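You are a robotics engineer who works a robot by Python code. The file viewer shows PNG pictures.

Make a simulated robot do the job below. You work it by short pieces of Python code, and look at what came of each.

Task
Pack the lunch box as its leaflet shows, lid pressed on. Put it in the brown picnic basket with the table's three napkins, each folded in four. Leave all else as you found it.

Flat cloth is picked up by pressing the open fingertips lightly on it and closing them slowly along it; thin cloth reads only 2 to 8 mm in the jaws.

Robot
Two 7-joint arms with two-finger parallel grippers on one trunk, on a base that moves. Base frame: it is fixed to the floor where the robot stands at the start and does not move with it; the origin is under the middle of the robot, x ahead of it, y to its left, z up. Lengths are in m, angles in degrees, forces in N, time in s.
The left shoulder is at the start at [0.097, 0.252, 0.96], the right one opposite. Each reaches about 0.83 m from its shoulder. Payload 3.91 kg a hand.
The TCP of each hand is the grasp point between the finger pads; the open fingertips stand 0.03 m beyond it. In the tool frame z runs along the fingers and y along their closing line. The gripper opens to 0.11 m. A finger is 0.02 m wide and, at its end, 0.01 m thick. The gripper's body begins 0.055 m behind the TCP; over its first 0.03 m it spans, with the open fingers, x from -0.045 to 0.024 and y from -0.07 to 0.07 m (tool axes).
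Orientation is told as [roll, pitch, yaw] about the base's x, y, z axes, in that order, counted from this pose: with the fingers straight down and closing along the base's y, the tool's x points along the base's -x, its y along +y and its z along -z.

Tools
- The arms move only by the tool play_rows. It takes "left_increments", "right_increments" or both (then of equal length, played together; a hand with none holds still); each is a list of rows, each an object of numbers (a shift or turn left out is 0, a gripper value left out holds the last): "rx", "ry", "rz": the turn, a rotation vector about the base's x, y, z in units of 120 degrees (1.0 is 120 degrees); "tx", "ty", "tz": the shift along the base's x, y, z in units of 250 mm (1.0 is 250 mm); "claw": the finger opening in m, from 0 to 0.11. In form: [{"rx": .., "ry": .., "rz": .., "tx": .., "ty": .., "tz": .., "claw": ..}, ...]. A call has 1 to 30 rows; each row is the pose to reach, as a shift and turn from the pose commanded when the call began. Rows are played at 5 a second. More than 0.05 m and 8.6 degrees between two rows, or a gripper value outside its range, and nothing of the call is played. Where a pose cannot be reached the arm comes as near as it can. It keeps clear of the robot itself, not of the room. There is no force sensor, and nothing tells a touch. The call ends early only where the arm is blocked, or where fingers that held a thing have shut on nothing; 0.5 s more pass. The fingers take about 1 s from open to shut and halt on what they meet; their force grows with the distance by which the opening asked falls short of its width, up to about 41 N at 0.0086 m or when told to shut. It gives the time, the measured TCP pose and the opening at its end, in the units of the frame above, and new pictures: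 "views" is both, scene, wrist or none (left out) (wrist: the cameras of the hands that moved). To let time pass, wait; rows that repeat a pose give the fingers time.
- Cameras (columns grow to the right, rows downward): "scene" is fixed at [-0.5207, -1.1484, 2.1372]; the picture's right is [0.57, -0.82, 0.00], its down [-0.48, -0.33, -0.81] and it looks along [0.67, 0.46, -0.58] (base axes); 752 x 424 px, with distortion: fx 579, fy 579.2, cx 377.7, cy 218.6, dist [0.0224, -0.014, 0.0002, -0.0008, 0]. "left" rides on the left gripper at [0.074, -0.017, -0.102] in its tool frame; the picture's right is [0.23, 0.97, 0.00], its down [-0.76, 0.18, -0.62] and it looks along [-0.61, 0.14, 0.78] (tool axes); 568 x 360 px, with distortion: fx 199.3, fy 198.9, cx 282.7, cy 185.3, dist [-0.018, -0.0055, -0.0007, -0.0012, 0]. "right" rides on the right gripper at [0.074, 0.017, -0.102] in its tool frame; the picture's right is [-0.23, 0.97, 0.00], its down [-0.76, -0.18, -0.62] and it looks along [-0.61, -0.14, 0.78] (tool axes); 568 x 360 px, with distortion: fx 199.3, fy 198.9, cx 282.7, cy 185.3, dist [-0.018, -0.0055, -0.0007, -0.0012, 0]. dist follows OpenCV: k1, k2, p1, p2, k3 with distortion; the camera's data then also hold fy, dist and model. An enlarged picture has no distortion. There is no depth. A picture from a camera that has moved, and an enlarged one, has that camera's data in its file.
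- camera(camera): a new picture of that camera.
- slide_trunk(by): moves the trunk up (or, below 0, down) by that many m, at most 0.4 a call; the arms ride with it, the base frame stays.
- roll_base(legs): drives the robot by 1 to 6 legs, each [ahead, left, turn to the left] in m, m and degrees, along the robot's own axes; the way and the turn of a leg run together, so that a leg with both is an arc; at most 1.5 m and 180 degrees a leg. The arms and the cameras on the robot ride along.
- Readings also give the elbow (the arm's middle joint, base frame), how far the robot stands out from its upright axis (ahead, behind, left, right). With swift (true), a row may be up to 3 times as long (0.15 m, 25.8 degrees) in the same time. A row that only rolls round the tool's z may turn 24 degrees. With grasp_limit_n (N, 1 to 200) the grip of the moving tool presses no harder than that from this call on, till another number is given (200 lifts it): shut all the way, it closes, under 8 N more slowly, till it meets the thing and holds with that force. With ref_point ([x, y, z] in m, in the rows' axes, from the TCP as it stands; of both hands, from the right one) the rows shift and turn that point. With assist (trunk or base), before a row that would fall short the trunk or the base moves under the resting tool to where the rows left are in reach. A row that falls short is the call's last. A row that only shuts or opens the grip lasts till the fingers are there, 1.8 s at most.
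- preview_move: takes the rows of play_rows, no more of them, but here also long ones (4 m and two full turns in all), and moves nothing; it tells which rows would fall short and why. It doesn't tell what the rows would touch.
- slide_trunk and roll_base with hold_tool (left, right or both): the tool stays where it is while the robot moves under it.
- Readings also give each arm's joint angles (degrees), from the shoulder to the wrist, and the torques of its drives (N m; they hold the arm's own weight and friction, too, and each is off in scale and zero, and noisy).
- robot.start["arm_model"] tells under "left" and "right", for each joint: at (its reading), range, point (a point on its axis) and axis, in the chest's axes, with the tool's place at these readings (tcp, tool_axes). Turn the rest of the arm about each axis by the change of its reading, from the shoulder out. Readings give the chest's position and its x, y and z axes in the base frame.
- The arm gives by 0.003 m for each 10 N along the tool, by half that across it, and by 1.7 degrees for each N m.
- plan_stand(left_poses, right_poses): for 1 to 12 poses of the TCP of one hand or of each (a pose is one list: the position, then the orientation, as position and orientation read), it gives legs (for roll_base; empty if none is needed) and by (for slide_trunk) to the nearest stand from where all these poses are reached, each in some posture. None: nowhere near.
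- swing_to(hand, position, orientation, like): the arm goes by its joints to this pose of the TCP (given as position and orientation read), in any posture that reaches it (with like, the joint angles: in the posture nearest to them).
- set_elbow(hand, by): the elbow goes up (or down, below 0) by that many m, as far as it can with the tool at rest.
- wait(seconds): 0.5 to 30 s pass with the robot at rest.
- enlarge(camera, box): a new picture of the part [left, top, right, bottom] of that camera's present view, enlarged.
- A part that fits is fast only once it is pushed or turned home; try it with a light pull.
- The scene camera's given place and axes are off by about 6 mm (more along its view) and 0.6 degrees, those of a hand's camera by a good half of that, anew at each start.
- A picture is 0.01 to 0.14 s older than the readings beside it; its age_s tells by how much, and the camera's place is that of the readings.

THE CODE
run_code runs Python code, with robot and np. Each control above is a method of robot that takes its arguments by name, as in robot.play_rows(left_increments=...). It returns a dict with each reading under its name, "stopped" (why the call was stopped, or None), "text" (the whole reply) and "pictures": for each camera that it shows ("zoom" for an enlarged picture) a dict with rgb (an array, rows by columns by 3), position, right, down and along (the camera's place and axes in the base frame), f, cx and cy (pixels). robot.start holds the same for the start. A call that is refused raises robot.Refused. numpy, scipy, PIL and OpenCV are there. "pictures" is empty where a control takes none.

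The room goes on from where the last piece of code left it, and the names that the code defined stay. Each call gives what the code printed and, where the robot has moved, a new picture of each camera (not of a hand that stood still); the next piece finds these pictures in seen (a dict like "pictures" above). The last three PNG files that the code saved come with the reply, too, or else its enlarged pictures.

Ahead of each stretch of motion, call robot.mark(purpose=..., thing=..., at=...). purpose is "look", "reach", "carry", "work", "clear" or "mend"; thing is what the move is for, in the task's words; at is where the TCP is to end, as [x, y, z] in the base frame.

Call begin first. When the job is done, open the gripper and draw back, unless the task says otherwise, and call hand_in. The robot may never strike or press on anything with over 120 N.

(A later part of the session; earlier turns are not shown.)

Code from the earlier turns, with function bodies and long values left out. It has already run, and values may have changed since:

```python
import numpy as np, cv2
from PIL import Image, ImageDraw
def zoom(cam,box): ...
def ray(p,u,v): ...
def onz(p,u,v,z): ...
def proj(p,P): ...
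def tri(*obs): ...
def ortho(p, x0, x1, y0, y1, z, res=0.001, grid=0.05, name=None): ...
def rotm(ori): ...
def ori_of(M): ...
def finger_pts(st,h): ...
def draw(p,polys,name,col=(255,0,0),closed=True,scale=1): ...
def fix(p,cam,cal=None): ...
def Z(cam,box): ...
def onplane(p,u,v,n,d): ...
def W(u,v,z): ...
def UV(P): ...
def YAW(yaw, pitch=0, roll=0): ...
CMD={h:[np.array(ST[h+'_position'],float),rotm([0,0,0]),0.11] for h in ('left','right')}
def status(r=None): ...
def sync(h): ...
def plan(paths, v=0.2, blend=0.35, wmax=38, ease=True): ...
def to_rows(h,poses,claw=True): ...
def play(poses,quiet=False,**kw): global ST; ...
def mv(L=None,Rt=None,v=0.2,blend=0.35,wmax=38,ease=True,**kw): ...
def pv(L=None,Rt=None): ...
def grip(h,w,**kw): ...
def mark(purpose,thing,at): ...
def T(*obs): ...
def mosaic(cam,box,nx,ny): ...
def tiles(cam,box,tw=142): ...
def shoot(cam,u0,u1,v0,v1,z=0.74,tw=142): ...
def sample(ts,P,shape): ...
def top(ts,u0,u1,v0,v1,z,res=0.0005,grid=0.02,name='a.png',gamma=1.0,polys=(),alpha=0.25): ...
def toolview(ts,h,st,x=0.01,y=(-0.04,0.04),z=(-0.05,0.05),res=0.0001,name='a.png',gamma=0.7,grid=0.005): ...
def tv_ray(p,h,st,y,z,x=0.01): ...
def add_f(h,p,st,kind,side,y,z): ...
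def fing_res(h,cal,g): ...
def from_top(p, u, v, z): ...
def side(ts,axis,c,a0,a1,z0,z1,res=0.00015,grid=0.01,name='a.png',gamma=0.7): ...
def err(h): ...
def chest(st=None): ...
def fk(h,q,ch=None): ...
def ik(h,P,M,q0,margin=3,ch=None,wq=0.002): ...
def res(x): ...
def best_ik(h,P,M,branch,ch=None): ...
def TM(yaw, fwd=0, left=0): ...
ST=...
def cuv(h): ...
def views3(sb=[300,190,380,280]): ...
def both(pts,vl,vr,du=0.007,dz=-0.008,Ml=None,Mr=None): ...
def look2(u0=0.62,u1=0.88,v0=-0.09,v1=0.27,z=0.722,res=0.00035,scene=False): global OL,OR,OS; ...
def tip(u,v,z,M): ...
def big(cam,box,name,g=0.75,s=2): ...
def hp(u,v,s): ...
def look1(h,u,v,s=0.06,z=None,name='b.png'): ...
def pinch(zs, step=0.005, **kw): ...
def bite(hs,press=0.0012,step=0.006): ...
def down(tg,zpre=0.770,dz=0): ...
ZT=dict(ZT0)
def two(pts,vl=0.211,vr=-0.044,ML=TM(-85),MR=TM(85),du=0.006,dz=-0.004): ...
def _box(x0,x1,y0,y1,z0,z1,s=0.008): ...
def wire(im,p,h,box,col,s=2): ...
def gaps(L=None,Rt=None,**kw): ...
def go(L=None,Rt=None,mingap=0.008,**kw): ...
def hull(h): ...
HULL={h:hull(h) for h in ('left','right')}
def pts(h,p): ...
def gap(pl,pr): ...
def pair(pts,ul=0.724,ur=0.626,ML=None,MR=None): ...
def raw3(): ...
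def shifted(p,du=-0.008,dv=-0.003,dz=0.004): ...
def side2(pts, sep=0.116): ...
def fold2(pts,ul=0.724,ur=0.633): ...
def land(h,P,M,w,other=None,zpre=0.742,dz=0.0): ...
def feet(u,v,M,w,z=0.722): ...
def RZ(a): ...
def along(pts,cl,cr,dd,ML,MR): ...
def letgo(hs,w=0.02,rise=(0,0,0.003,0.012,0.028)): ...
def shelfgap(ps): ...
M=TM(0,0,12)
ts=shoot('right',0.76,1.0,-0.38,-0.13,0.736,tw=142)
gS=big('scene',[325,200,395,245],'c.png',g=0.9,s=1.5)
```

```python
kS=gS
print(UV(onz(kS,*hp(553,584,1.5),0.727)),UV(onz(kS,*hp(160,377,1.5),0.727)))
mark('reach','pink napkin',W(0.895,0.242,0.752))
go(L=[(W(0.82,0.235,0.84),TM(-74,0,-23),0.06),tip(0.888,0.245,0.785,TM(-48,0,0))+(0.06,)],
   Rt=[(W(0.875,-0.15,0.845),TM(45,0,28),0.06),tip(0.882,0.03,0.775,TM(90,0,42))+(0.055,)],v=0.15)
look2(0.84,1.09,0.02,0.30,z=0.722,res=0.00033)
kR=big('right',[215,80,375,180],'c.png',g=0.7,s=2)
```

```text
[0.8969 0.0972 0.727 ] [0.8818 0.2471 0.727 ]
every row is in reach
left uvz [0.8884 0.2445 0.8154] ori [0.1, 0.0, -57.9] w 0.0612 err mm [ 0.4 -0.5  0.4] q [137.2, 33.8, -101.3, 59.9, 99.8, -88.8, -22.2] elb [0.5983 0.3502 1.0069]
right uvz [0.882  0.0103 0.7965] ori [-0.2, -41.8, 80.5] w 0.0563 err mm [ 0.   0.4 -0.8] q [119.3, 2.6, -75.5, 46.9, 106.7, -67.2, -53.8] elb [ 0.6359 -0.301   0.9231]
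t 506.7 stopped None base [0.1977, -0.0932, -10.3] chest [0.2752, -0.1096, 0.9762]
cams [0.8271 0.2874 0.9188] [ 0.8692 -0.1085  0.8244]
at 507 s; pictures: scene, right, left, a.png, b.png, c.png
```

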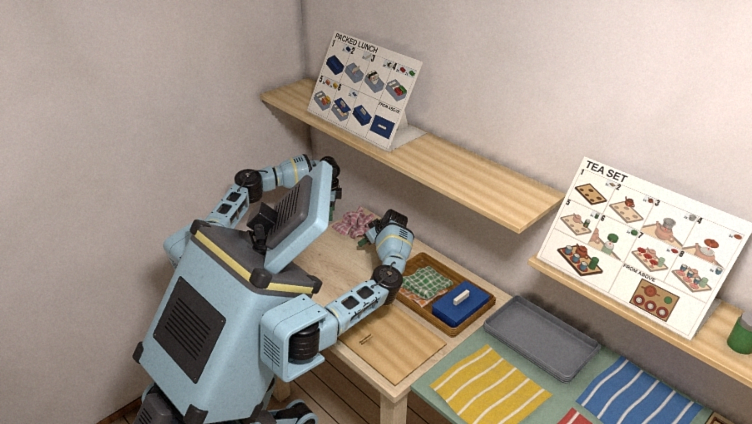

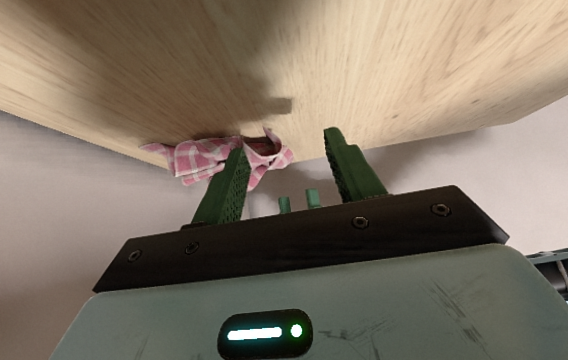

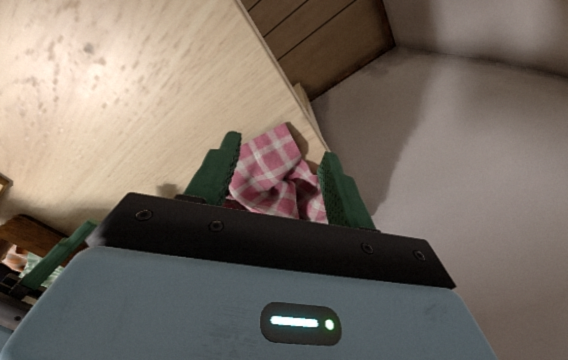

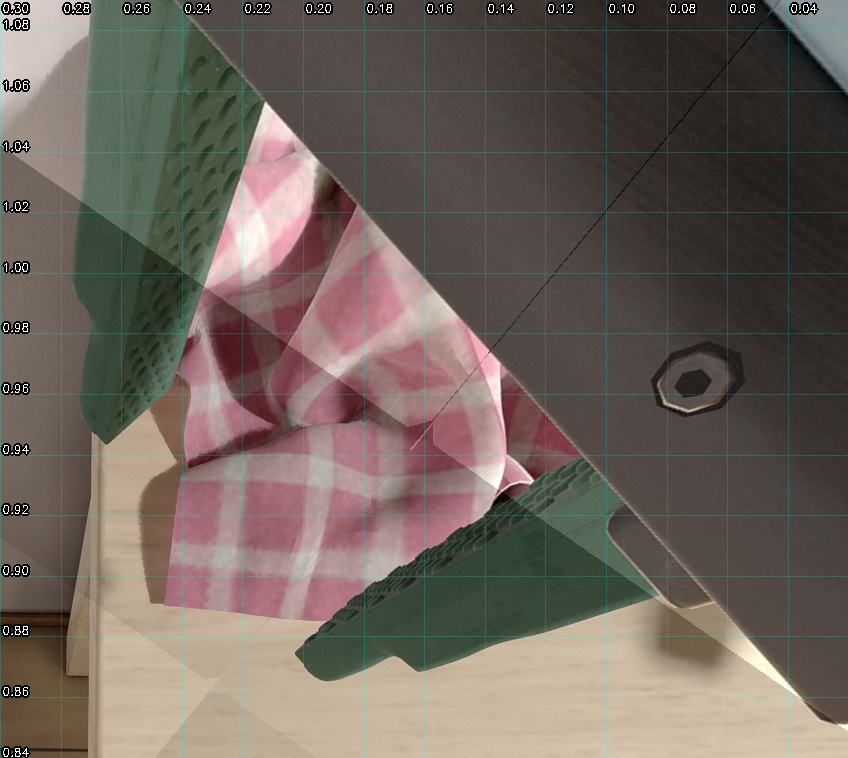

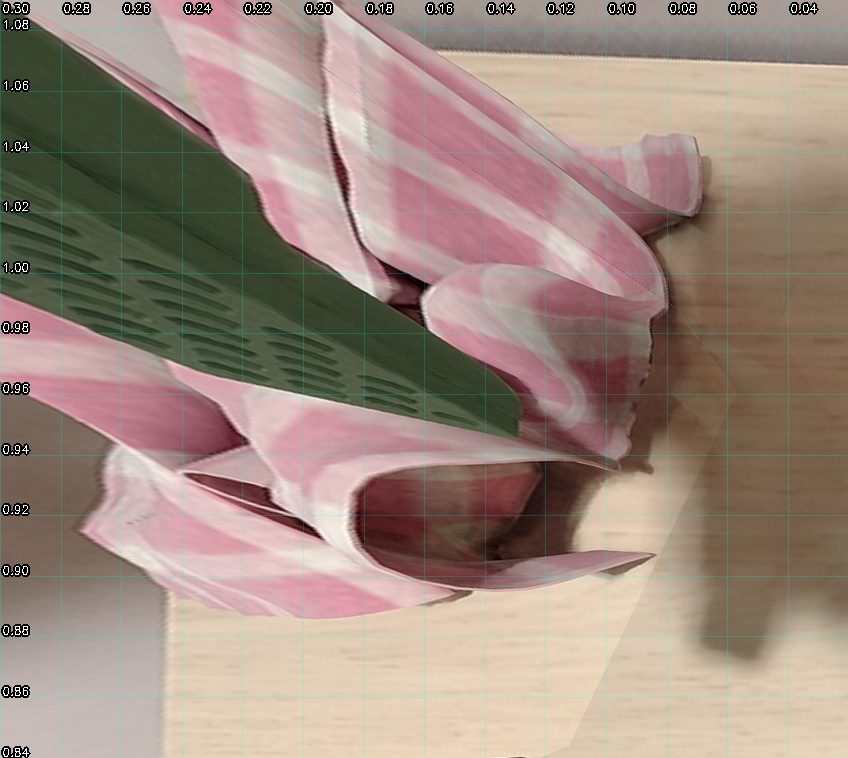

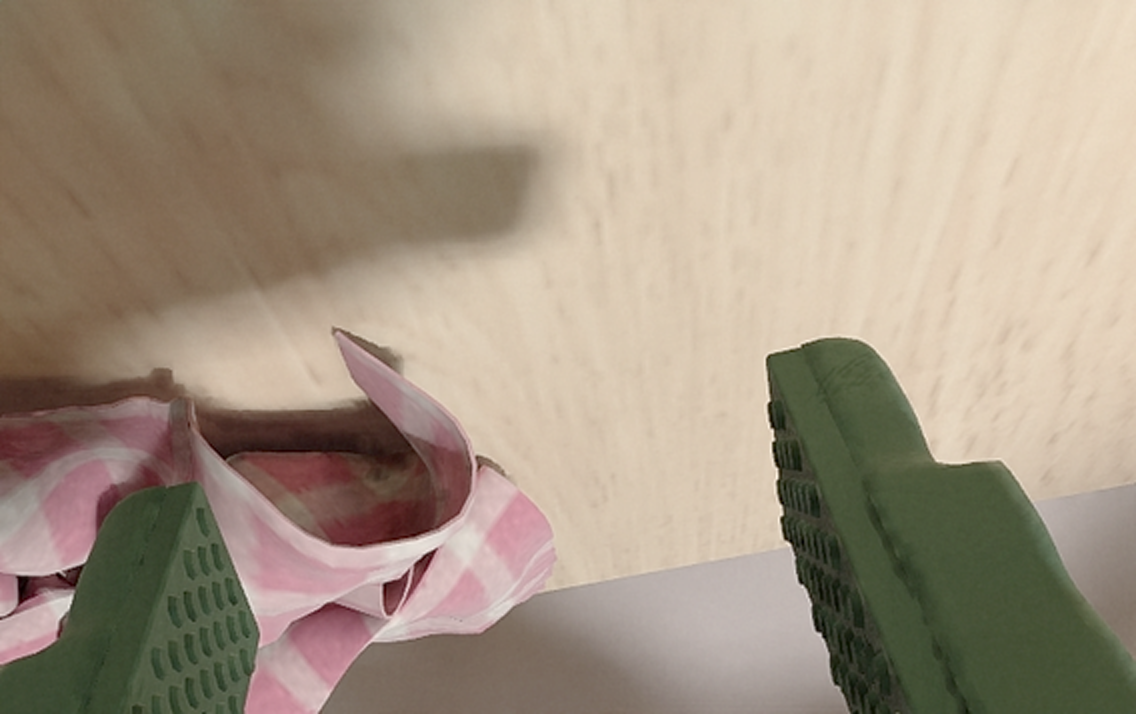

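```python
Mk=TM(90,0,47)
zt=ZT['left']-0.03+0.001
ML_=TM(-51)
go(L=[tip(0.8938,0.2408,0.745,ML_)+(0.043,),tip(0.8938,0.2408,zt+0.008,ML_),tip(0.8938,0.2408,zt,ML_)],
   Rt=[tip(0.895,0.06,0.745,Mk)+(0.034,),tip(0.898,0.069,0.737,Mk),tip(0.899,0.073,0.734,Mk)],v=[0.08,0.05,0.025],blend=0.15,wmax=42)
bite(['left'],step=0.08)
kR2=big('right',[215,90,375,190],'a.png',g=0.7,s=2)
kS2=big('scene',[335,212,385,245],'c.png',g=0.9,s=1.5)
kL=big('left',[205,90,365,190],'b.png',g=0.7,s=2)
```

```text
every row is in reach
left uvz [0.8943 0.2406 0.7527] ori [0.1, 0.1, -60.8] w 0.042 err mm [ 0.5 -0.2  0.7] q [131.8, 32.3, -103.2, 58.1, 98.7, -82.6, -25.7] elb [0.6055 0.3434 0.9779]
right uvz [0.8987 0.0512 0.7538] ori [-0.1, -46.7, 80.1] w 0.0333 err mm [-0.3  0.2 -0.7] q [116.6, -11.8, -70.6, 20.4, 109.3, -66.1, -70.2] elb [ 0.6204 -0.2186  0.912 ]
t 508.4 stopped None base [0.1977, -0.0932, -10.3] chest [0.2753, -0.1095, 0.976]
pinch {'left': (0.0017, array([ 0.6, -0. ,  1.1]))} 0.7 s
at 509 s; pictures: scene, right, left, a.png, c.png, b.png
```

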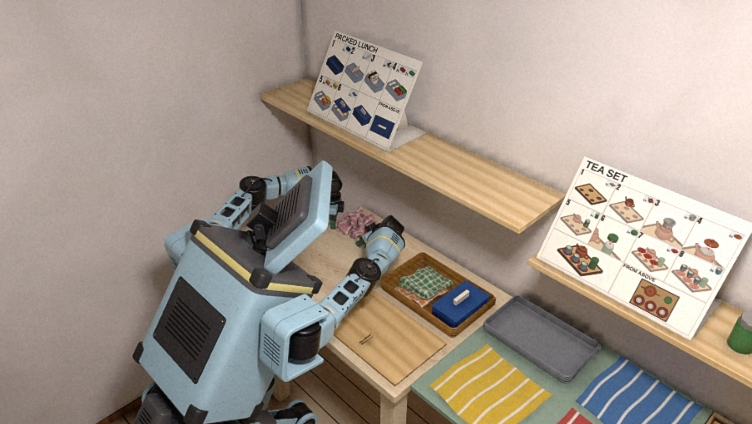

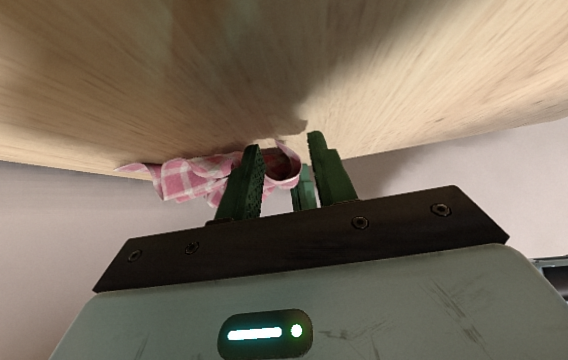

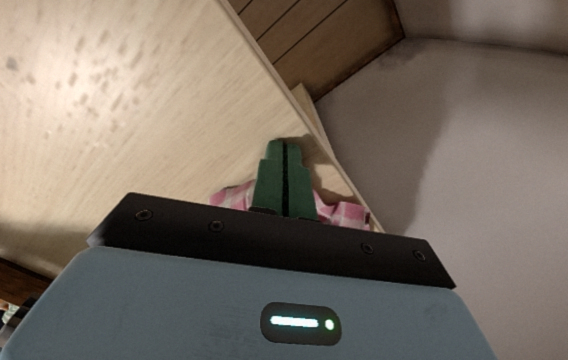

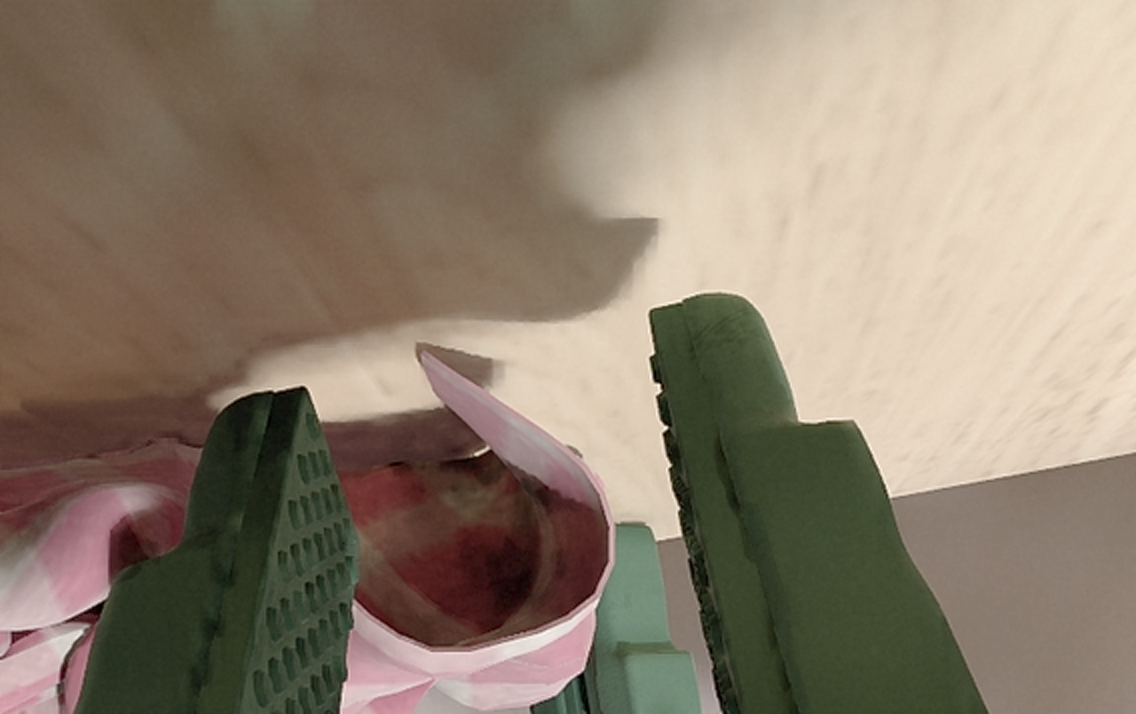

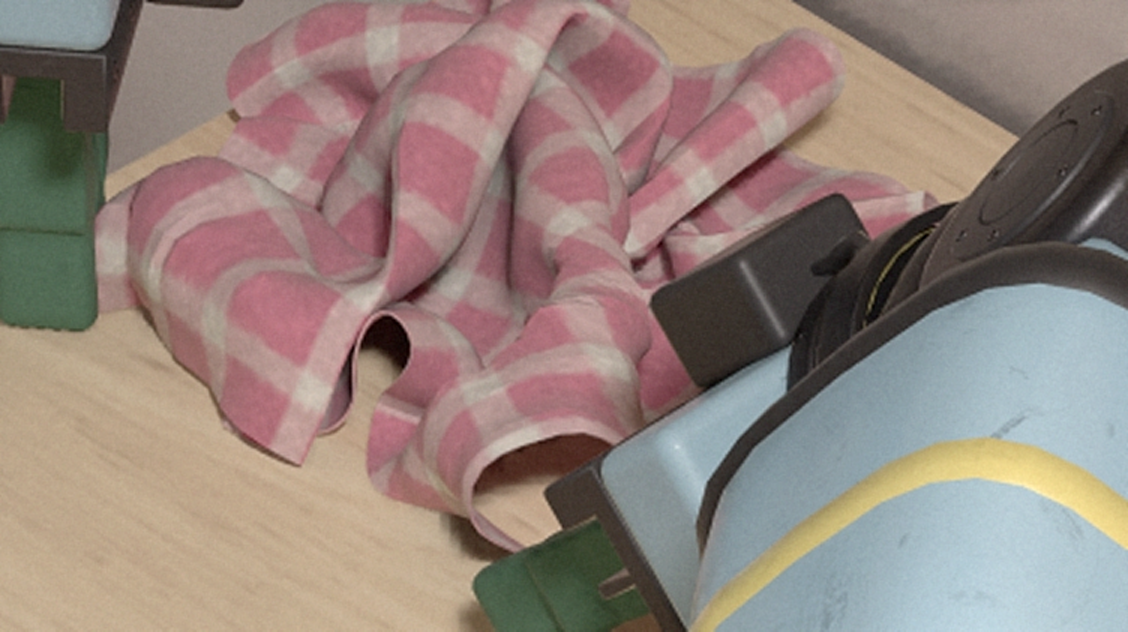

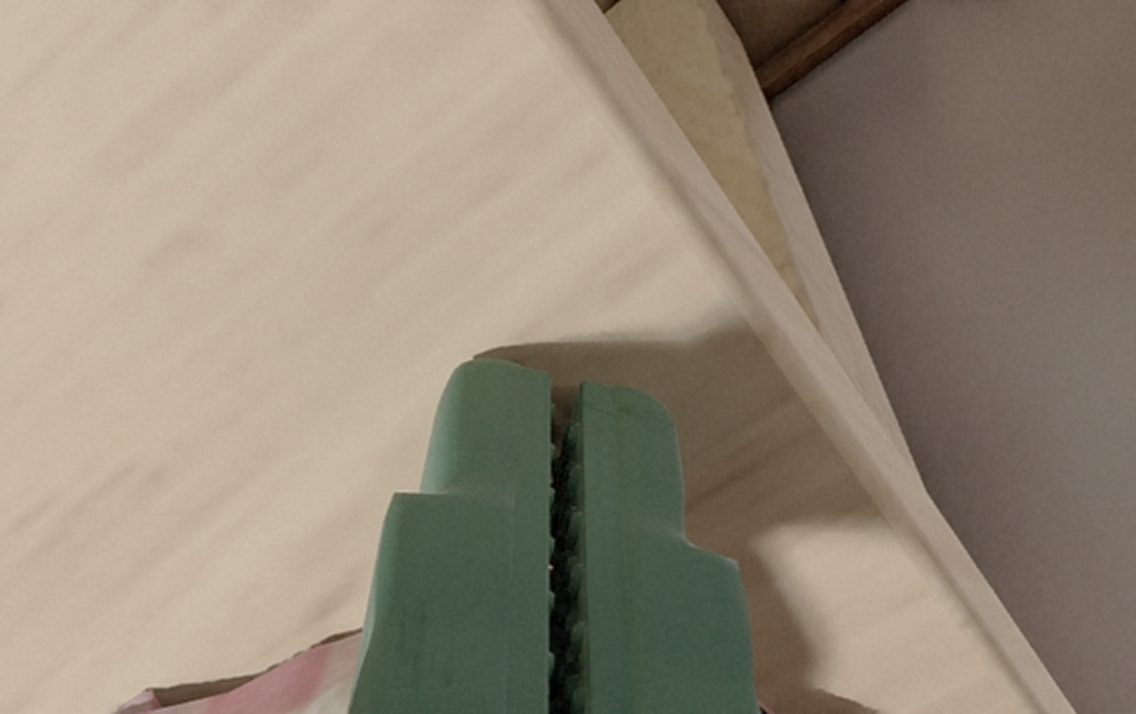

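```python
print(T((kR,*hp(335,333,2)),(kR2,*hp(420,353,2))))
print('shadow',T((kR,*hp(333,327,2)),(kR2,*hp(417,343,2))))
print('side',T((kR,*hp(474,470,2)),(kR2,*hp(612,530,2))))
print('top',T((kR,*hp(345,545,2)),(kR2,*hp(455,650,2))))
for z in (0.716,0.718,0.72): print(UV(onz(kR2,*hp(417,343,2),z)))
H=HULL['right']; p=tip(0.902,0.105,0.728,RZ(-8)@TM(90,0,48)); print((H@p[1].T+p[0])[:,2].min())
pv(Rt=[p])
```

```text
(array([0.9099, 0.1018, 0.7135]), array([0.4, 0.4]))
shadow (array([0.9103, 0.103 , 0.7117]), array([0.5, 0.5]))
side (array([0.8906, 0.1046, 0.7402]), array([1., 1.]))
top (array([0.9108, 0.0927, 0.7527]), array([0.9, 0.9]))
[0.908  0.0904 0.716 ]
[0.9072 0.0846 0.718 ]
[0.9064 0.0789 0.72  ]
0.7376969143427106
every row is in reach
at 509 s; pictures: scene
```

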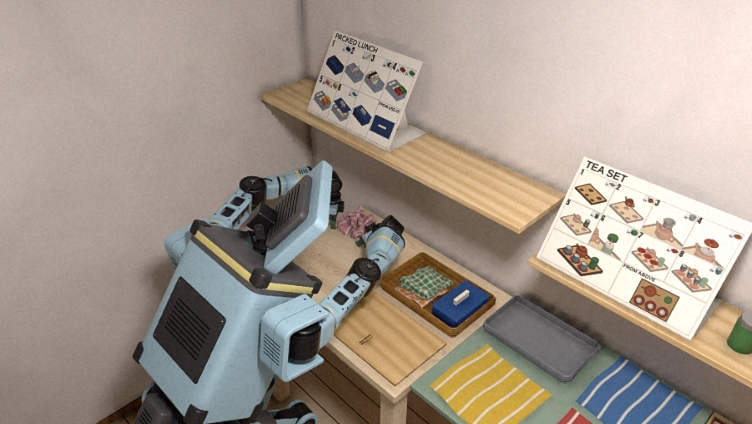

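```python
mark('reach','pink napkin',W(0.897,0.085,0.745))
Mk=RZ(-6)@TM(90,0,48)
go(Rt=[tip(0.897,0.088,0.727,RZ(-3)@TM(90,0,48))+(0.027,),tip(0.8985,0.108,0.7245,Mk)+(0.027,)],v=0.04)
kR3=big('right',[215,90,375,190],'a.png',g=0.7,s=2)
kS2=big('scene',[335,212,385,245],'c.png',g=0.9,s=1.5)
```

```text
every row is in reach
left uvz [0.8943 0.2407 0.7526] ori [0.2, 0.1, -60.8] w 0.0017 err mm [ 0.5 -0.1  1.1] q [131.8, 32.4, -103.2, 58.1, 98.6, -82.5, -25.6] elb [0.6055 0.3434 0.9779]
right uvz [0.8962 0.0857 0.7443] ori [-0.1, -47.6, 74.1] w 0.0264 err mm [ 0.1 -0.1 -0.3] q [114.9, -13.9, -71.5, 23.0, 106.1, -58.4, -62.1] elb [ 0.6154 -0.2076  0.903 ]
t 510.8 stopped None base [0.1977, -0.0932, -10.3] chest [0.2752, -0.1098, 0.976]
at 511 s; pictures: scene, right, a.png, c.png
```

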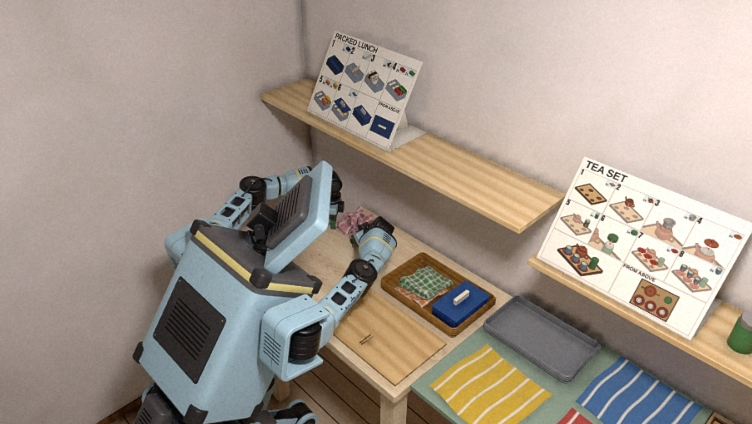

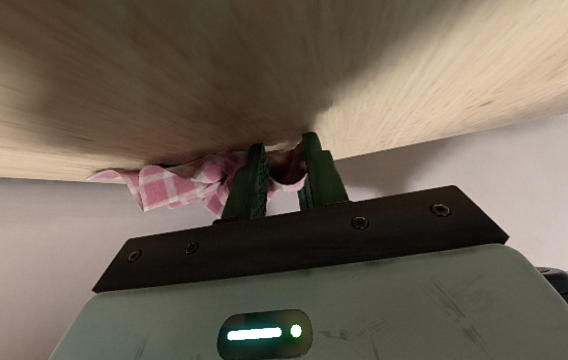

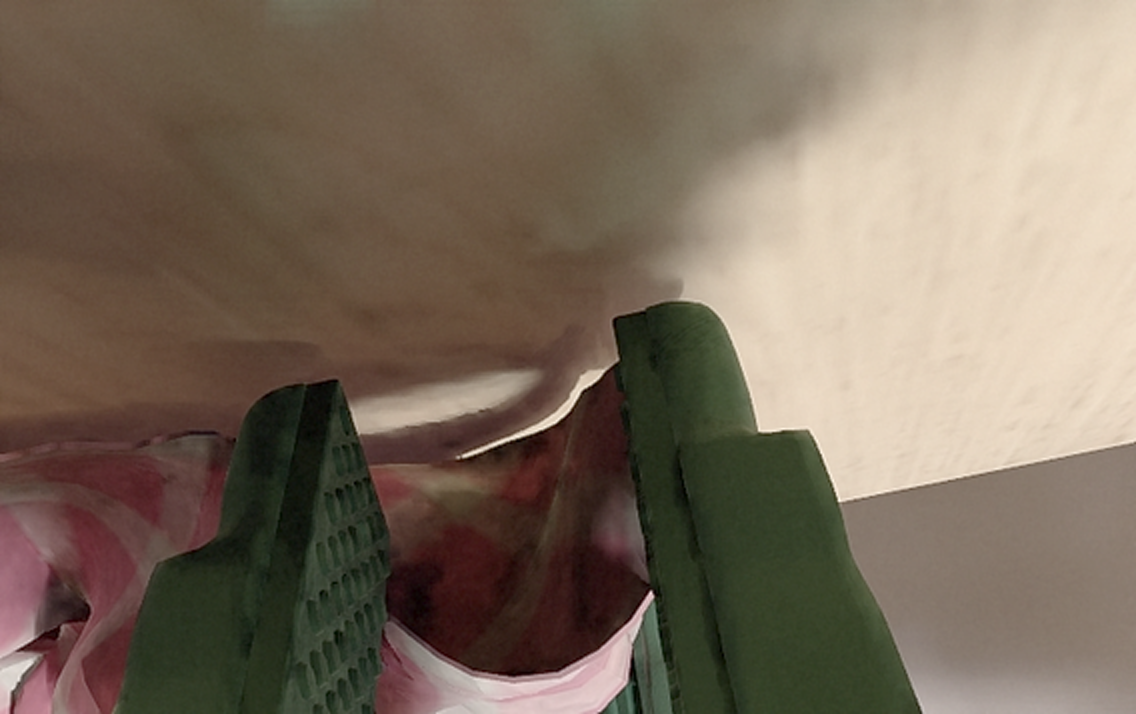

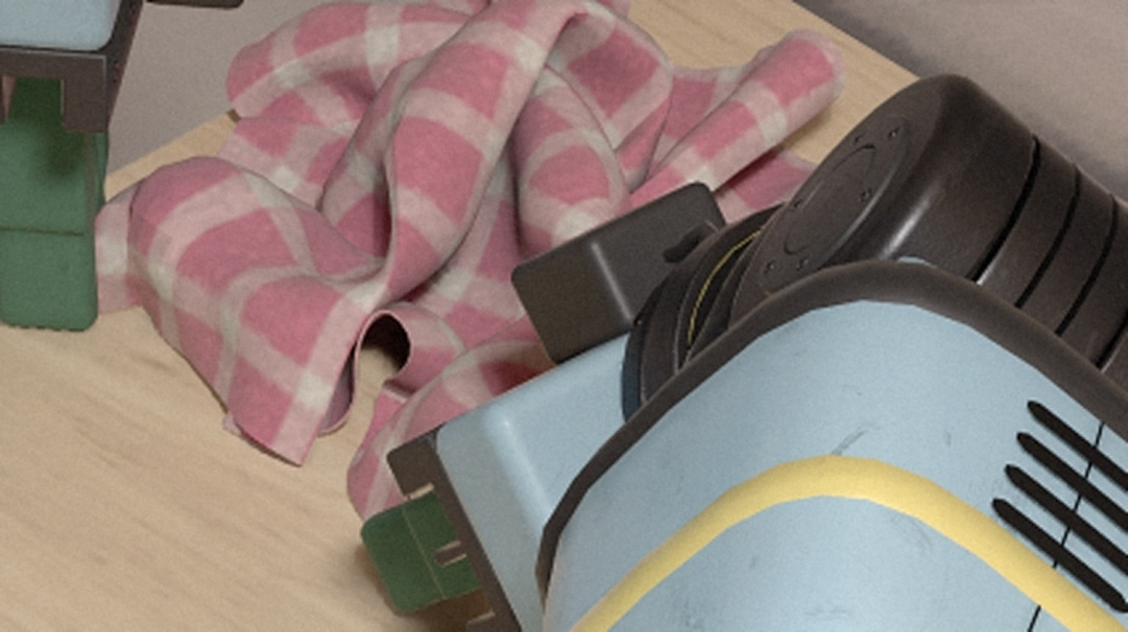

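```python
mark('mend','pink napkin',W(0.885,0.055,0.757))
go(Rt=[tip(0.888,0.078,0.736,RZ(-4)@TM(90,0,46))+(0.04,)],v=0.06)
kR3=big('right',[215,90,375,190],'a.png',g=0.7,s=2)
kS2=big('scene',[335,212,385,245],'c.png',g=0.9,s=1.5)
```

```text
every row is in reach
left uvz [0.8943 0.2407 0.7526] ori [0.1, 0.0, -60.8] w 0.0017 err mm [ 0.5 -0.1  1.1] q [131.7, 32.4, -103.2, 58.1, 98.6, -82.4, -25.7] elb [0.6055 0.3434 0.9779]
right uvz [0.8862 0.0568 0.7569] ori [0.1, -45.9, 76.1] w 0.0403 err mm [-0.3  0.4  0.1] q [115.5, -4.1, -76.5, 39.1, 107.4, -58.8, -55.1] elb [ 0.628  -0.262   0.9019]
t 511.9 stopped None base [0.1977, -0.0932, -10.3] chest [0.275, -0.1095, 0.9766]
at 512 s; pictures: scene, right, a.png, c.png
```

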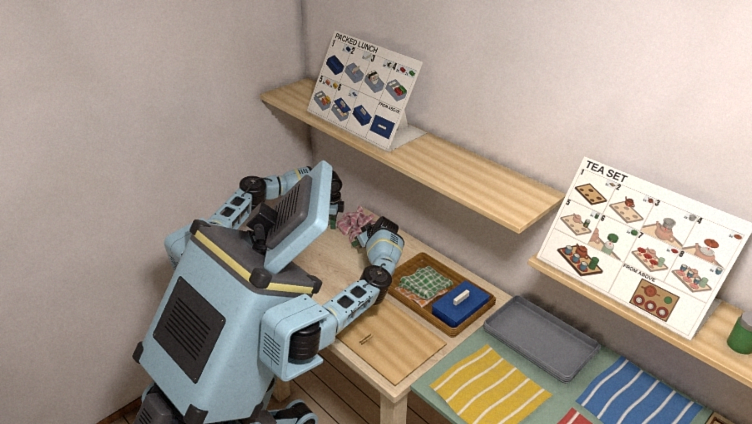

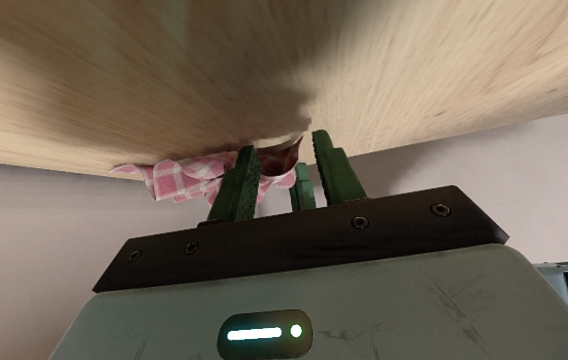

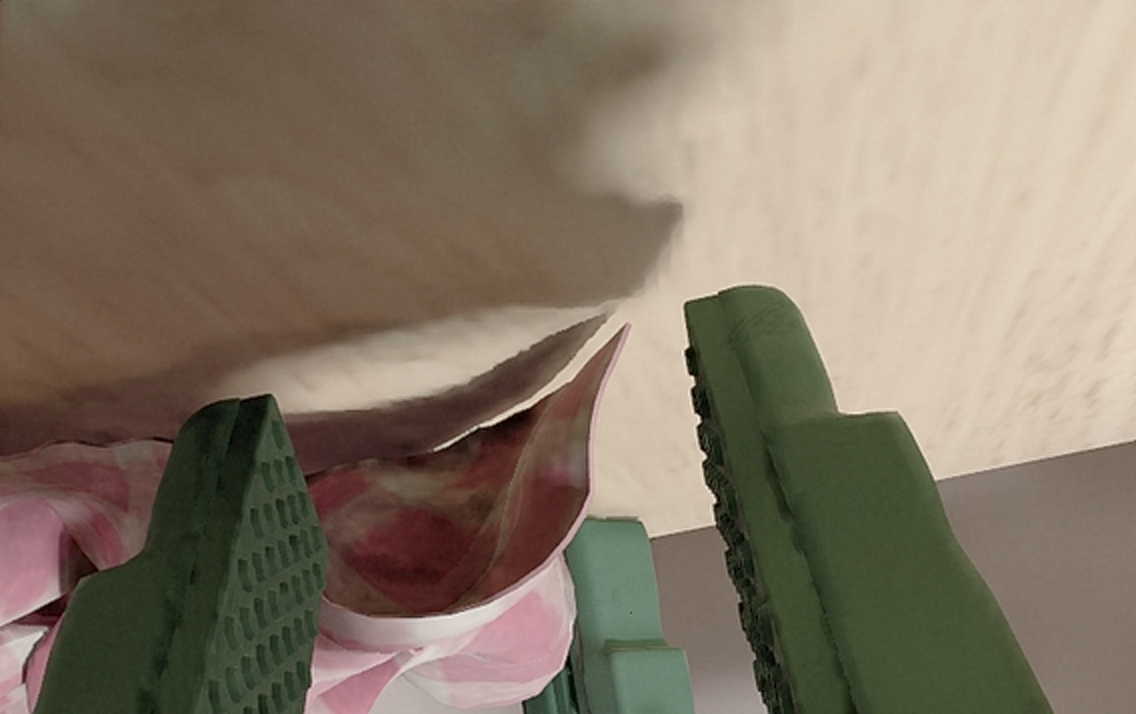

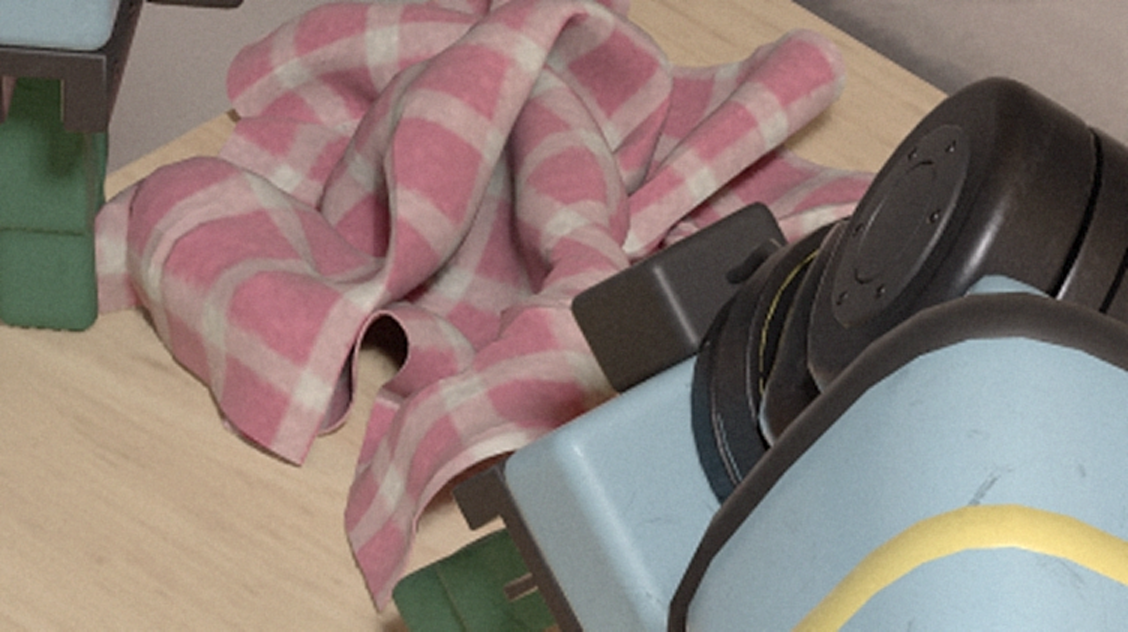

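```python
Mr=rotm(ST['right_orientation']); Pr=np.array(ST['right_position'])
im=np.array(Image.open('c.png'))
for x in (-0.01,0.01):
    for y,z in ((0.02,0.03),(0.028,0.028),(0.03,0.012)):
        X=Pr+Mr@np.array([x,y,z]); q=(proj(kS2,X[None])[0]+.5)*1.5-.5; print(x,y,z,np.round(UV(X),4),np.round(q))
sS=shifted(kS2,du=0.007,dv=0.002,dz=-0.009)
print(T((kR3,*hp(628,325,2)),(sS,*hp(378,612,1.5))))
print(T((kR3,*hp(590,500,2)),(sS,*hp(420,505,1.5))))
print(T((kR3,*hp(570,385,2)),(sS,*hp(345,520,1.5))))
print([UV(onz(kR3,*hp(608,315,2),z)) for z in (0.713,0.715)])
kS3=big('scene',[340,230,376,254],'c.png',g=0.9,s=1.5)
```

```text
-0.01 0.02 0.03 [0.8681 0.0866 0.7432] [479. 589.]
-0.01 0.028 0.028 [0.86   0.0857 0.7446] [453. 603.]
-0.01 0.03 0.012 [0.8573 0.0744 0.7558] [480. 590.]
0.01 0.02 0.03 [0.8672 0.0727 0.7289] [524. 677.]
0.01 0.028 0.028 [0.8591 0.0718 0.7303] [498. 691.]
0.01 0.03 0.012 [0.8564 0.0605 0.7414] [525. 680.]
(array([0.8739, 0.1179, 0.7133]), array([0.8, 0.8]))
(array([0.8831, 0.1149, 0.7365]), array([0.1, 0.1]))
(array([0.8869, 0.1432, 0.7133]), array([1.4, 1.4]))
[array([0.8766, 0.1152, 0.713 ]), array([0.8762, 0.1096, 0.715 ])]
at 512 s; pictures: c.png
```

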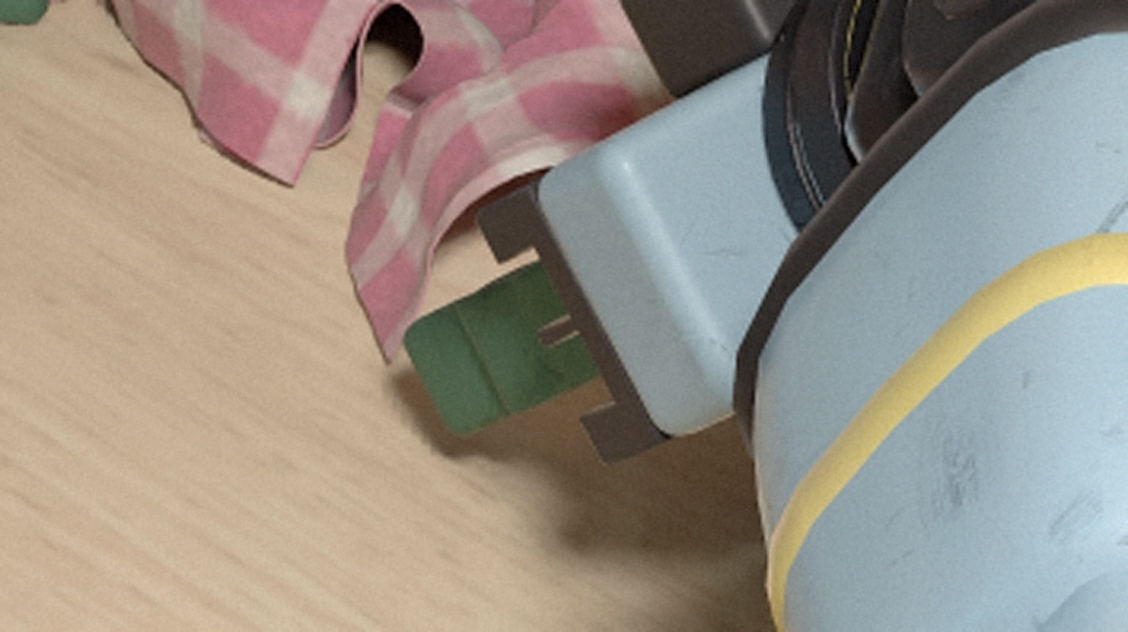

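```python
def align(p,X,px):
    o,d=ray(p,*px); d=d/np.linalg.norm(d); e=(X-o)-d*((X-o)@d); q=dict(p); q['position']=np.array(p['position'])+e; print('shift',np.round(UV(e),4)); return q
sS=align(kS3,Pr+Mr@np.array([0,0.026,0.03]),hp(426,384,1.5))
print(T((kR3,*hp(628,325,2)),(sS,*hp(388,364,1.5))))
print(T((kR3,*hp(590,500,2)),(sS,*hp(440,238,1.5))))
print(T((kR3,*hp(570,385,2)),(sS,*hp(345,255,1.5))))
print(T((kR3,*hp(430,618,2)),(sS,*hp(535,168,1.5))))
```

```text
shift [ 0.0086 -0.0105 -0.0027]
(array([0.874 , 0.1038, 0.7193]), array([0.6, 0.6]))
(array([0.8832, 0.1013, 0.741 ]), array([2.2, 2.2]))
(array([0.8865, 0.1297, 0.7187]), array([2.9, 2.9]))
(array([0.9023, 0.0967, 0.7505]), array([0.2, 0.2]))
at 512 s; pictures: none, as the robot has not moved
```

```python
mark('reach','pink napkin',W(0.868,0.102,0.75))
Mk=RZ(30)@TM(0,28,0)
go(Rt=[tip(0.862,0.078,0.743,RZ(60)@TM(0,38,0))+(0.044,),tip(0.856,0.094,0.735,Mk),tip(0.880,0.1095,0.7238,Mk)],v=0.05,wmax=42)
kR3=big('right',[215,90,375,190],'a.png',g=0.7,s=2)
kS3=big('scene',[335,218,385,251],'c.png',g=0.9,s=1.5)
```

```text
hand gap 0.042
right hand would fall short: row 3 (row 3: the arm would meet the robot's body; short by 0.017 m and 0.0 degrees; no clear posture reaches the last pose from here; it does with the base 0.1 m ahead and 0.0 to the left; it does with the tool turned by [12.0, -7.0, 5.0] degrees about the base axes; with assist the robot looks for a place from which the rows are in reach)
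Traceback (most recent call last):
  File "code232", line 3, in <module>
    go(Rt=[tip(0.862,0.078,0.743,RZ(60)@TM(0,38,0))+(0.044,),tip(0.856,0.094,0.735,Mk),tip(0.880,0.1095,0.7238,Mk)],v=0.05,wmax=42)
    ~~^^^^^^^^^^^^^^^^^^^^^^^^^^^^^^^^^^^^^^^^^^^^^^^^^^^^^^^^^^^^^^^^^^^^^^^^^^^^^^^^^^^^^^^^^^^^^^^^^^^^^^^^^^^^^^^^^^^^^^^^^^^^^
  File "code117", line 15, in go
    if 'short' in t['text']: raise RuntimeError('not in reach')
                             ^^^^^^^^^^^^^^^^^^^^^^^^^^^^^^^^^^
RuntimeError: not in reach
at 512 s; pictures: scene
```

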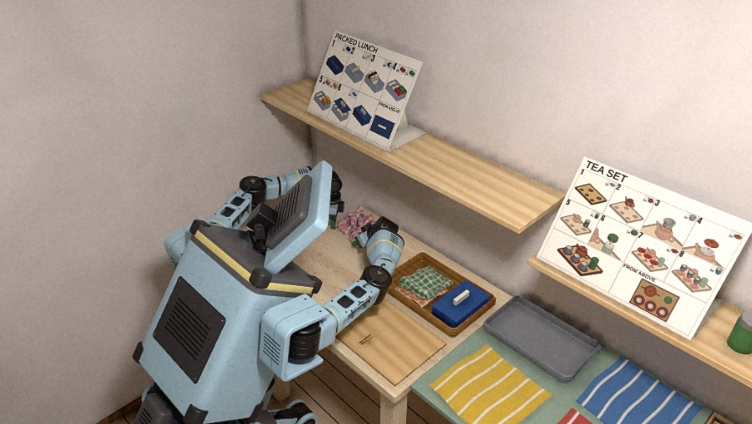

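```python
for a,l in ((33,36),(36,33),(38,36),(42,33),(42,37),(46,35)):
    Mk=RZ(a)@TM(0,l,0); print(a,l,end=' '); t=pv(Rt=[tip(0.856,0.088,0.735,Mk),tip(0.880,0.1105,0.7245,Mk)]); print(gap(CMD['left'],tip(0.880,0.1105,0.7245,Mk)+(0.044,)))
```

```text
33 36 every row is in reach
0.056
36 33 every row is in reach
0.055
38 36 every row is in reach
0.061
42 33 every row is in reach
0.059
42 37 every row is in reach
0.064
46 35 every row is in reach
0.064
at 512 s; pictures: scene
```

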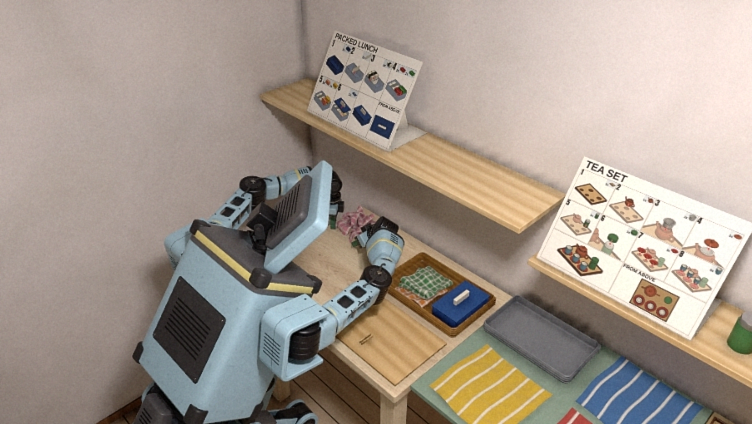

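```python
Mk=RZ(37)@TM(0,36,0)
go(Rt=[tip(0.864,0.075,0.741,RZ(62)@TM(0,41,0))+(0.046,),tip(0.858,0.092,0.733,Mk),tip(0.881,0.110,0.7248,Mk)],v=0.05,wmax=42)
kR3=big('right',[215,90,375,190],'a.png',g=0.7,s=2)
kS3=big('scene',[335,218,385,251],'c.png',g=0.9,s=1.5)
```

```text
every row is in reach
left uvz [0.8943 0.2407 0.7526] ori [0.2, 0.0, -60.8] w 0.0017 err mm [ 0.5 -0.1  1.1] q [131.7, 32.4, -103.2, 58.1, 98.6, -82.4, -25.7] elb [0.6055 0.3434 0.9779]
right uvz [0.8666 0.1    0.7485] ori [0.1, -35.6, 27.1] w 0.0441 err mm [-0.3  0.6 -0.6] q [125.2, -9.0, -98.6, 57.4, 71.4, -51.6, 37.7] elb [ 0.628  -0.2334  0.9459]
t 514.5 stopped None base [0.1977, -0.0932, -10.3] chest [0.2751, -0.1096, 0.9764]
at 515 s; pictures: scene, right, a.png, c.png
```

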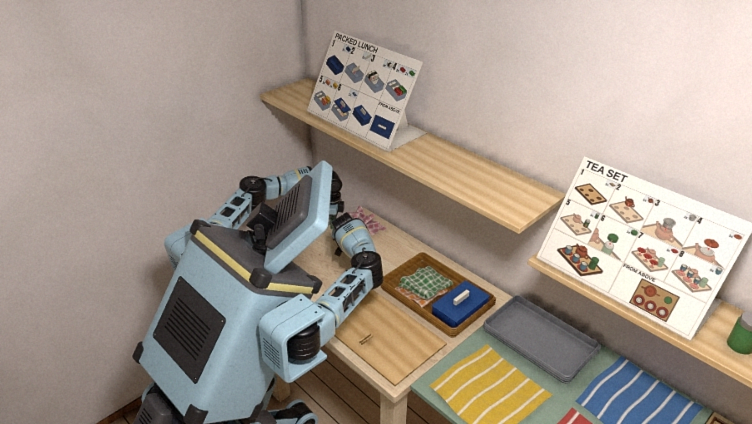

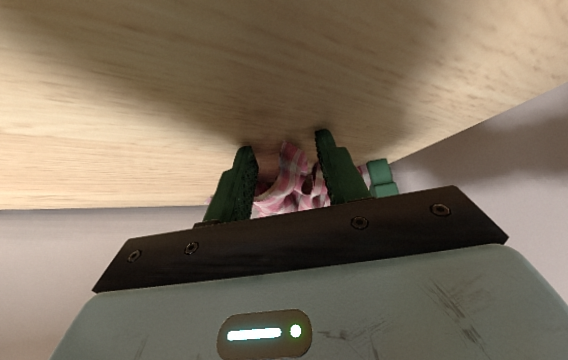

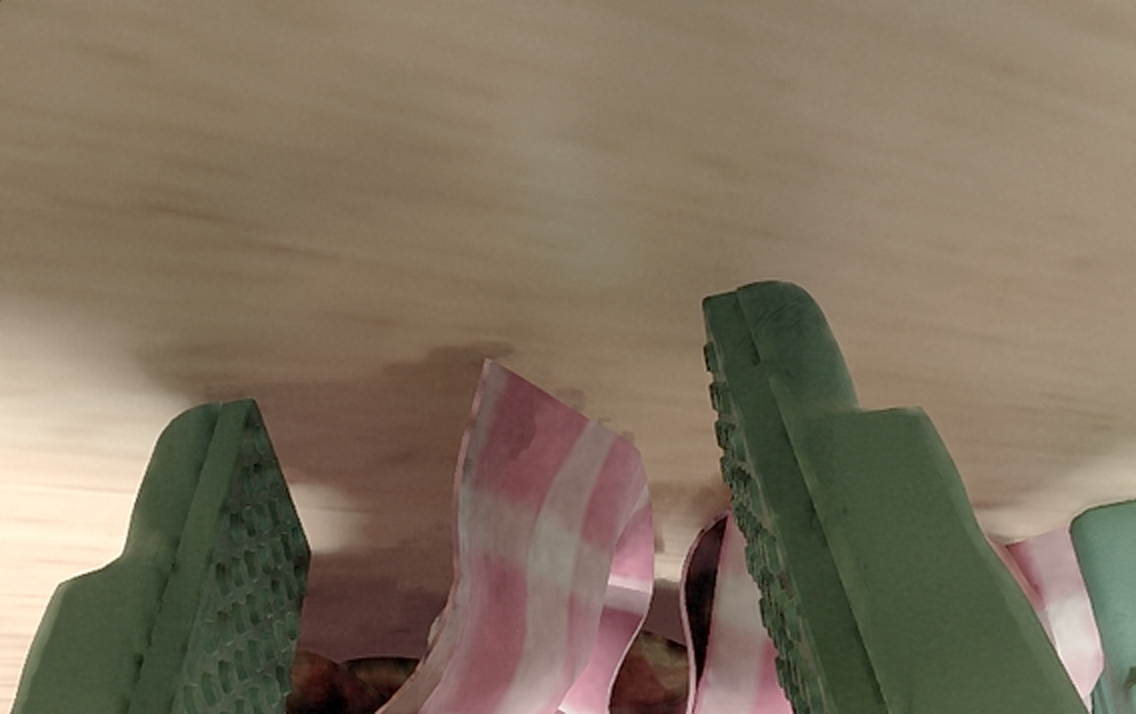

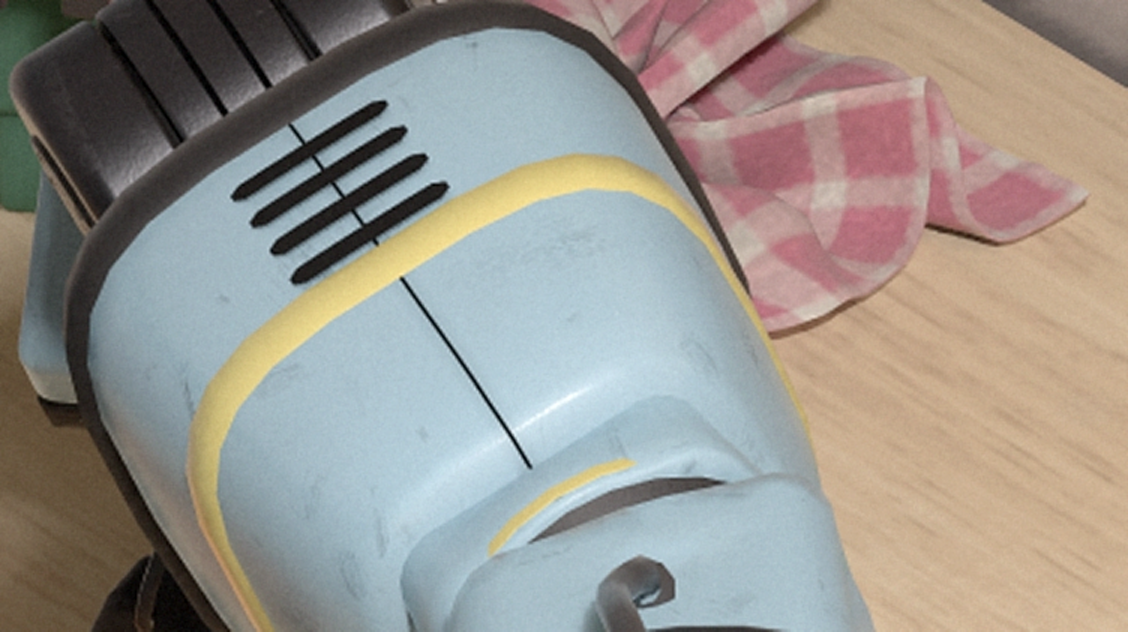

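```python
for z in (0.716,0.718,0.720): print(UV(onz(kR3,*hp(487,359,2),z)))
p=tip(0.8825,0.112,0.7242,Mk)
play({'right':[p+(0.036,),p+(0.0,)]})
kR3=big('right',[215,90,375,190],'a.png',g=0.6,s=2)
```

```text
[0.8797 0.11   0.716 ]
[0.8766 0.1082 0.718 ]
[0.8735 0.1063 0.72  ]
left uvz [0.8943 0.2407 0.7526] ori [0.2, 0.0, -60.8] w 0.0017 err mm [ 0.5 -0.1  1.1] q [131.7, 32.4, -103.2, 58.1, 98.6, -82.4, -25.7] elb [0.6055 0.3434 0.9779]
right uvz [0.8683 0.1021 0.748 ] ori [-0.1, -35.7, 27.2] w 0.0014 err mm [-0.2  0.7 -0.5] q [125.0, -9.6, -98.5, 56.4, 71.3, -51.5, 37.2] elb [ 0.6274 -0.2297  0.945 ]
t 515.4 stopped None base [0.1977, -0.0932, -10.3] chest [0.2751, -0.1096, 0.9764]
at 515 s; pictures: scene, right, a.png
```

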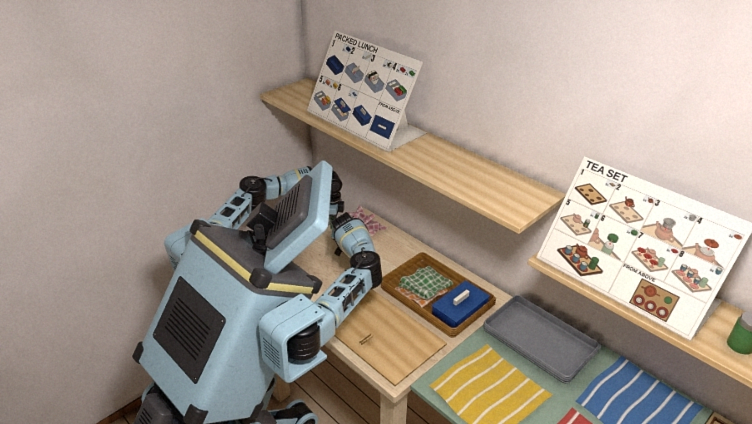

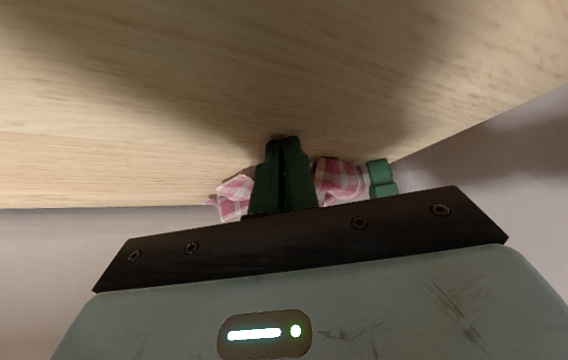

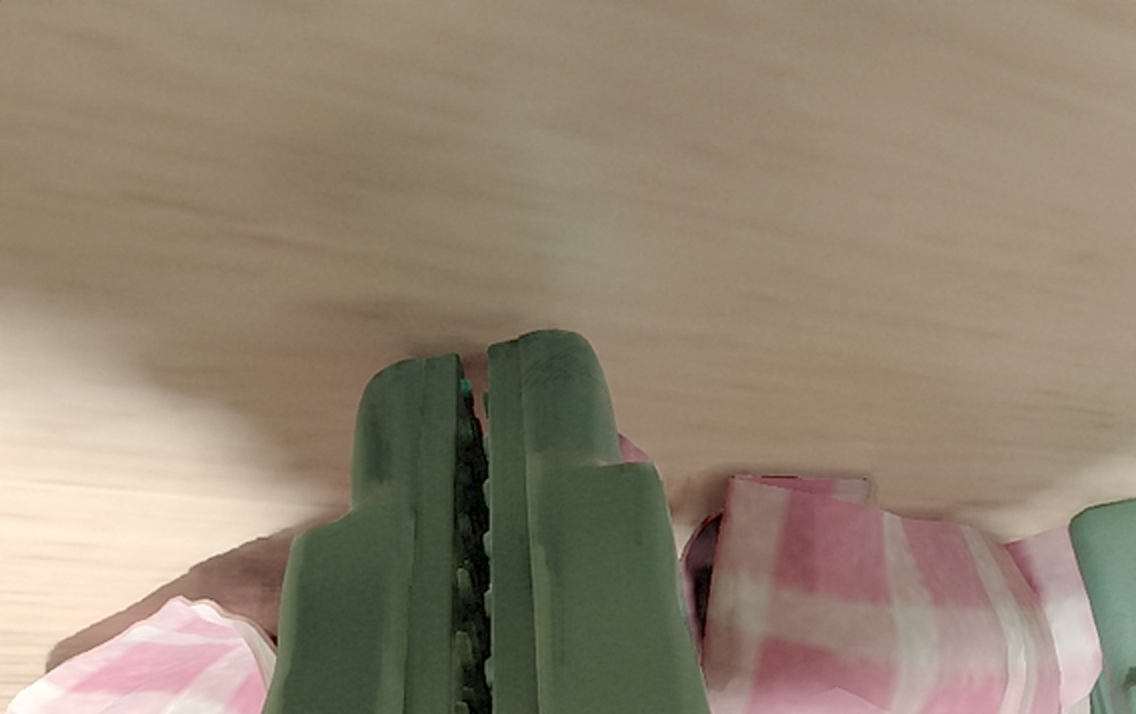

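```python
mark('work','pink napkin',W(0.772,0.193,1.05))
go(L=[(W(0.885,0.236,0.79),TM(-55)),(W(0.83,0.217,0.86),TM(-68,3)),(W(0.778,0.199,0.95),TM(-82,2)),(W(0.772,0.193,1.05),TM(-88))],
   Rt=[(W(0.86,0.078,0.786),RZ(44)@TM(0,31,0)),(W(0.82,0.012,0.856),RZ(62)@TM(0,17,0)),(W(0.781,-0.036,0.946),RZ(80)@TM(0,5,0)),(W(0.776,-0.048,1.046),TM(88))],v=0.13)
gR=big('right',[200,60,400,215],'a.png',g=0.7,s=2)
gL=big('left',[180,60,400,225],'b.png',g=0.6,s=2)
gS=big('scene',[300,175,400,265],'c.png',g=0.9,s=1.6)
```

```text
every row is in reach
left uvz [0.7725 0.1923 1.0499] ori [0.2, 0.0, -98.1] w 0.0017 err mm [ 0.5 -0.7 -0.1] q [159.3, 37.0, -91.4, 76.6, 111.4, -112.4, -44.2] elb [0.5509 0.3662 1.1121]
right uvz [ 0.7762 -0.0477  1.046 ] ori [0.2, 0.2, 78.1] w 0.0014 err mm [0.2 0.3 0. ] q [154.5, -2.7, -82.9, 49.5, 107.9, -111.4, -31.2] elb [ 0.5977 -0.2682  1.117 ]
t 518.9 stopped None base [0.1977, -0.0932, -10.3] chest [0.2754, -0.1097, 0.9762]
at 520 s; pictures: scene, right, left, a.png, b.png, c.png
```

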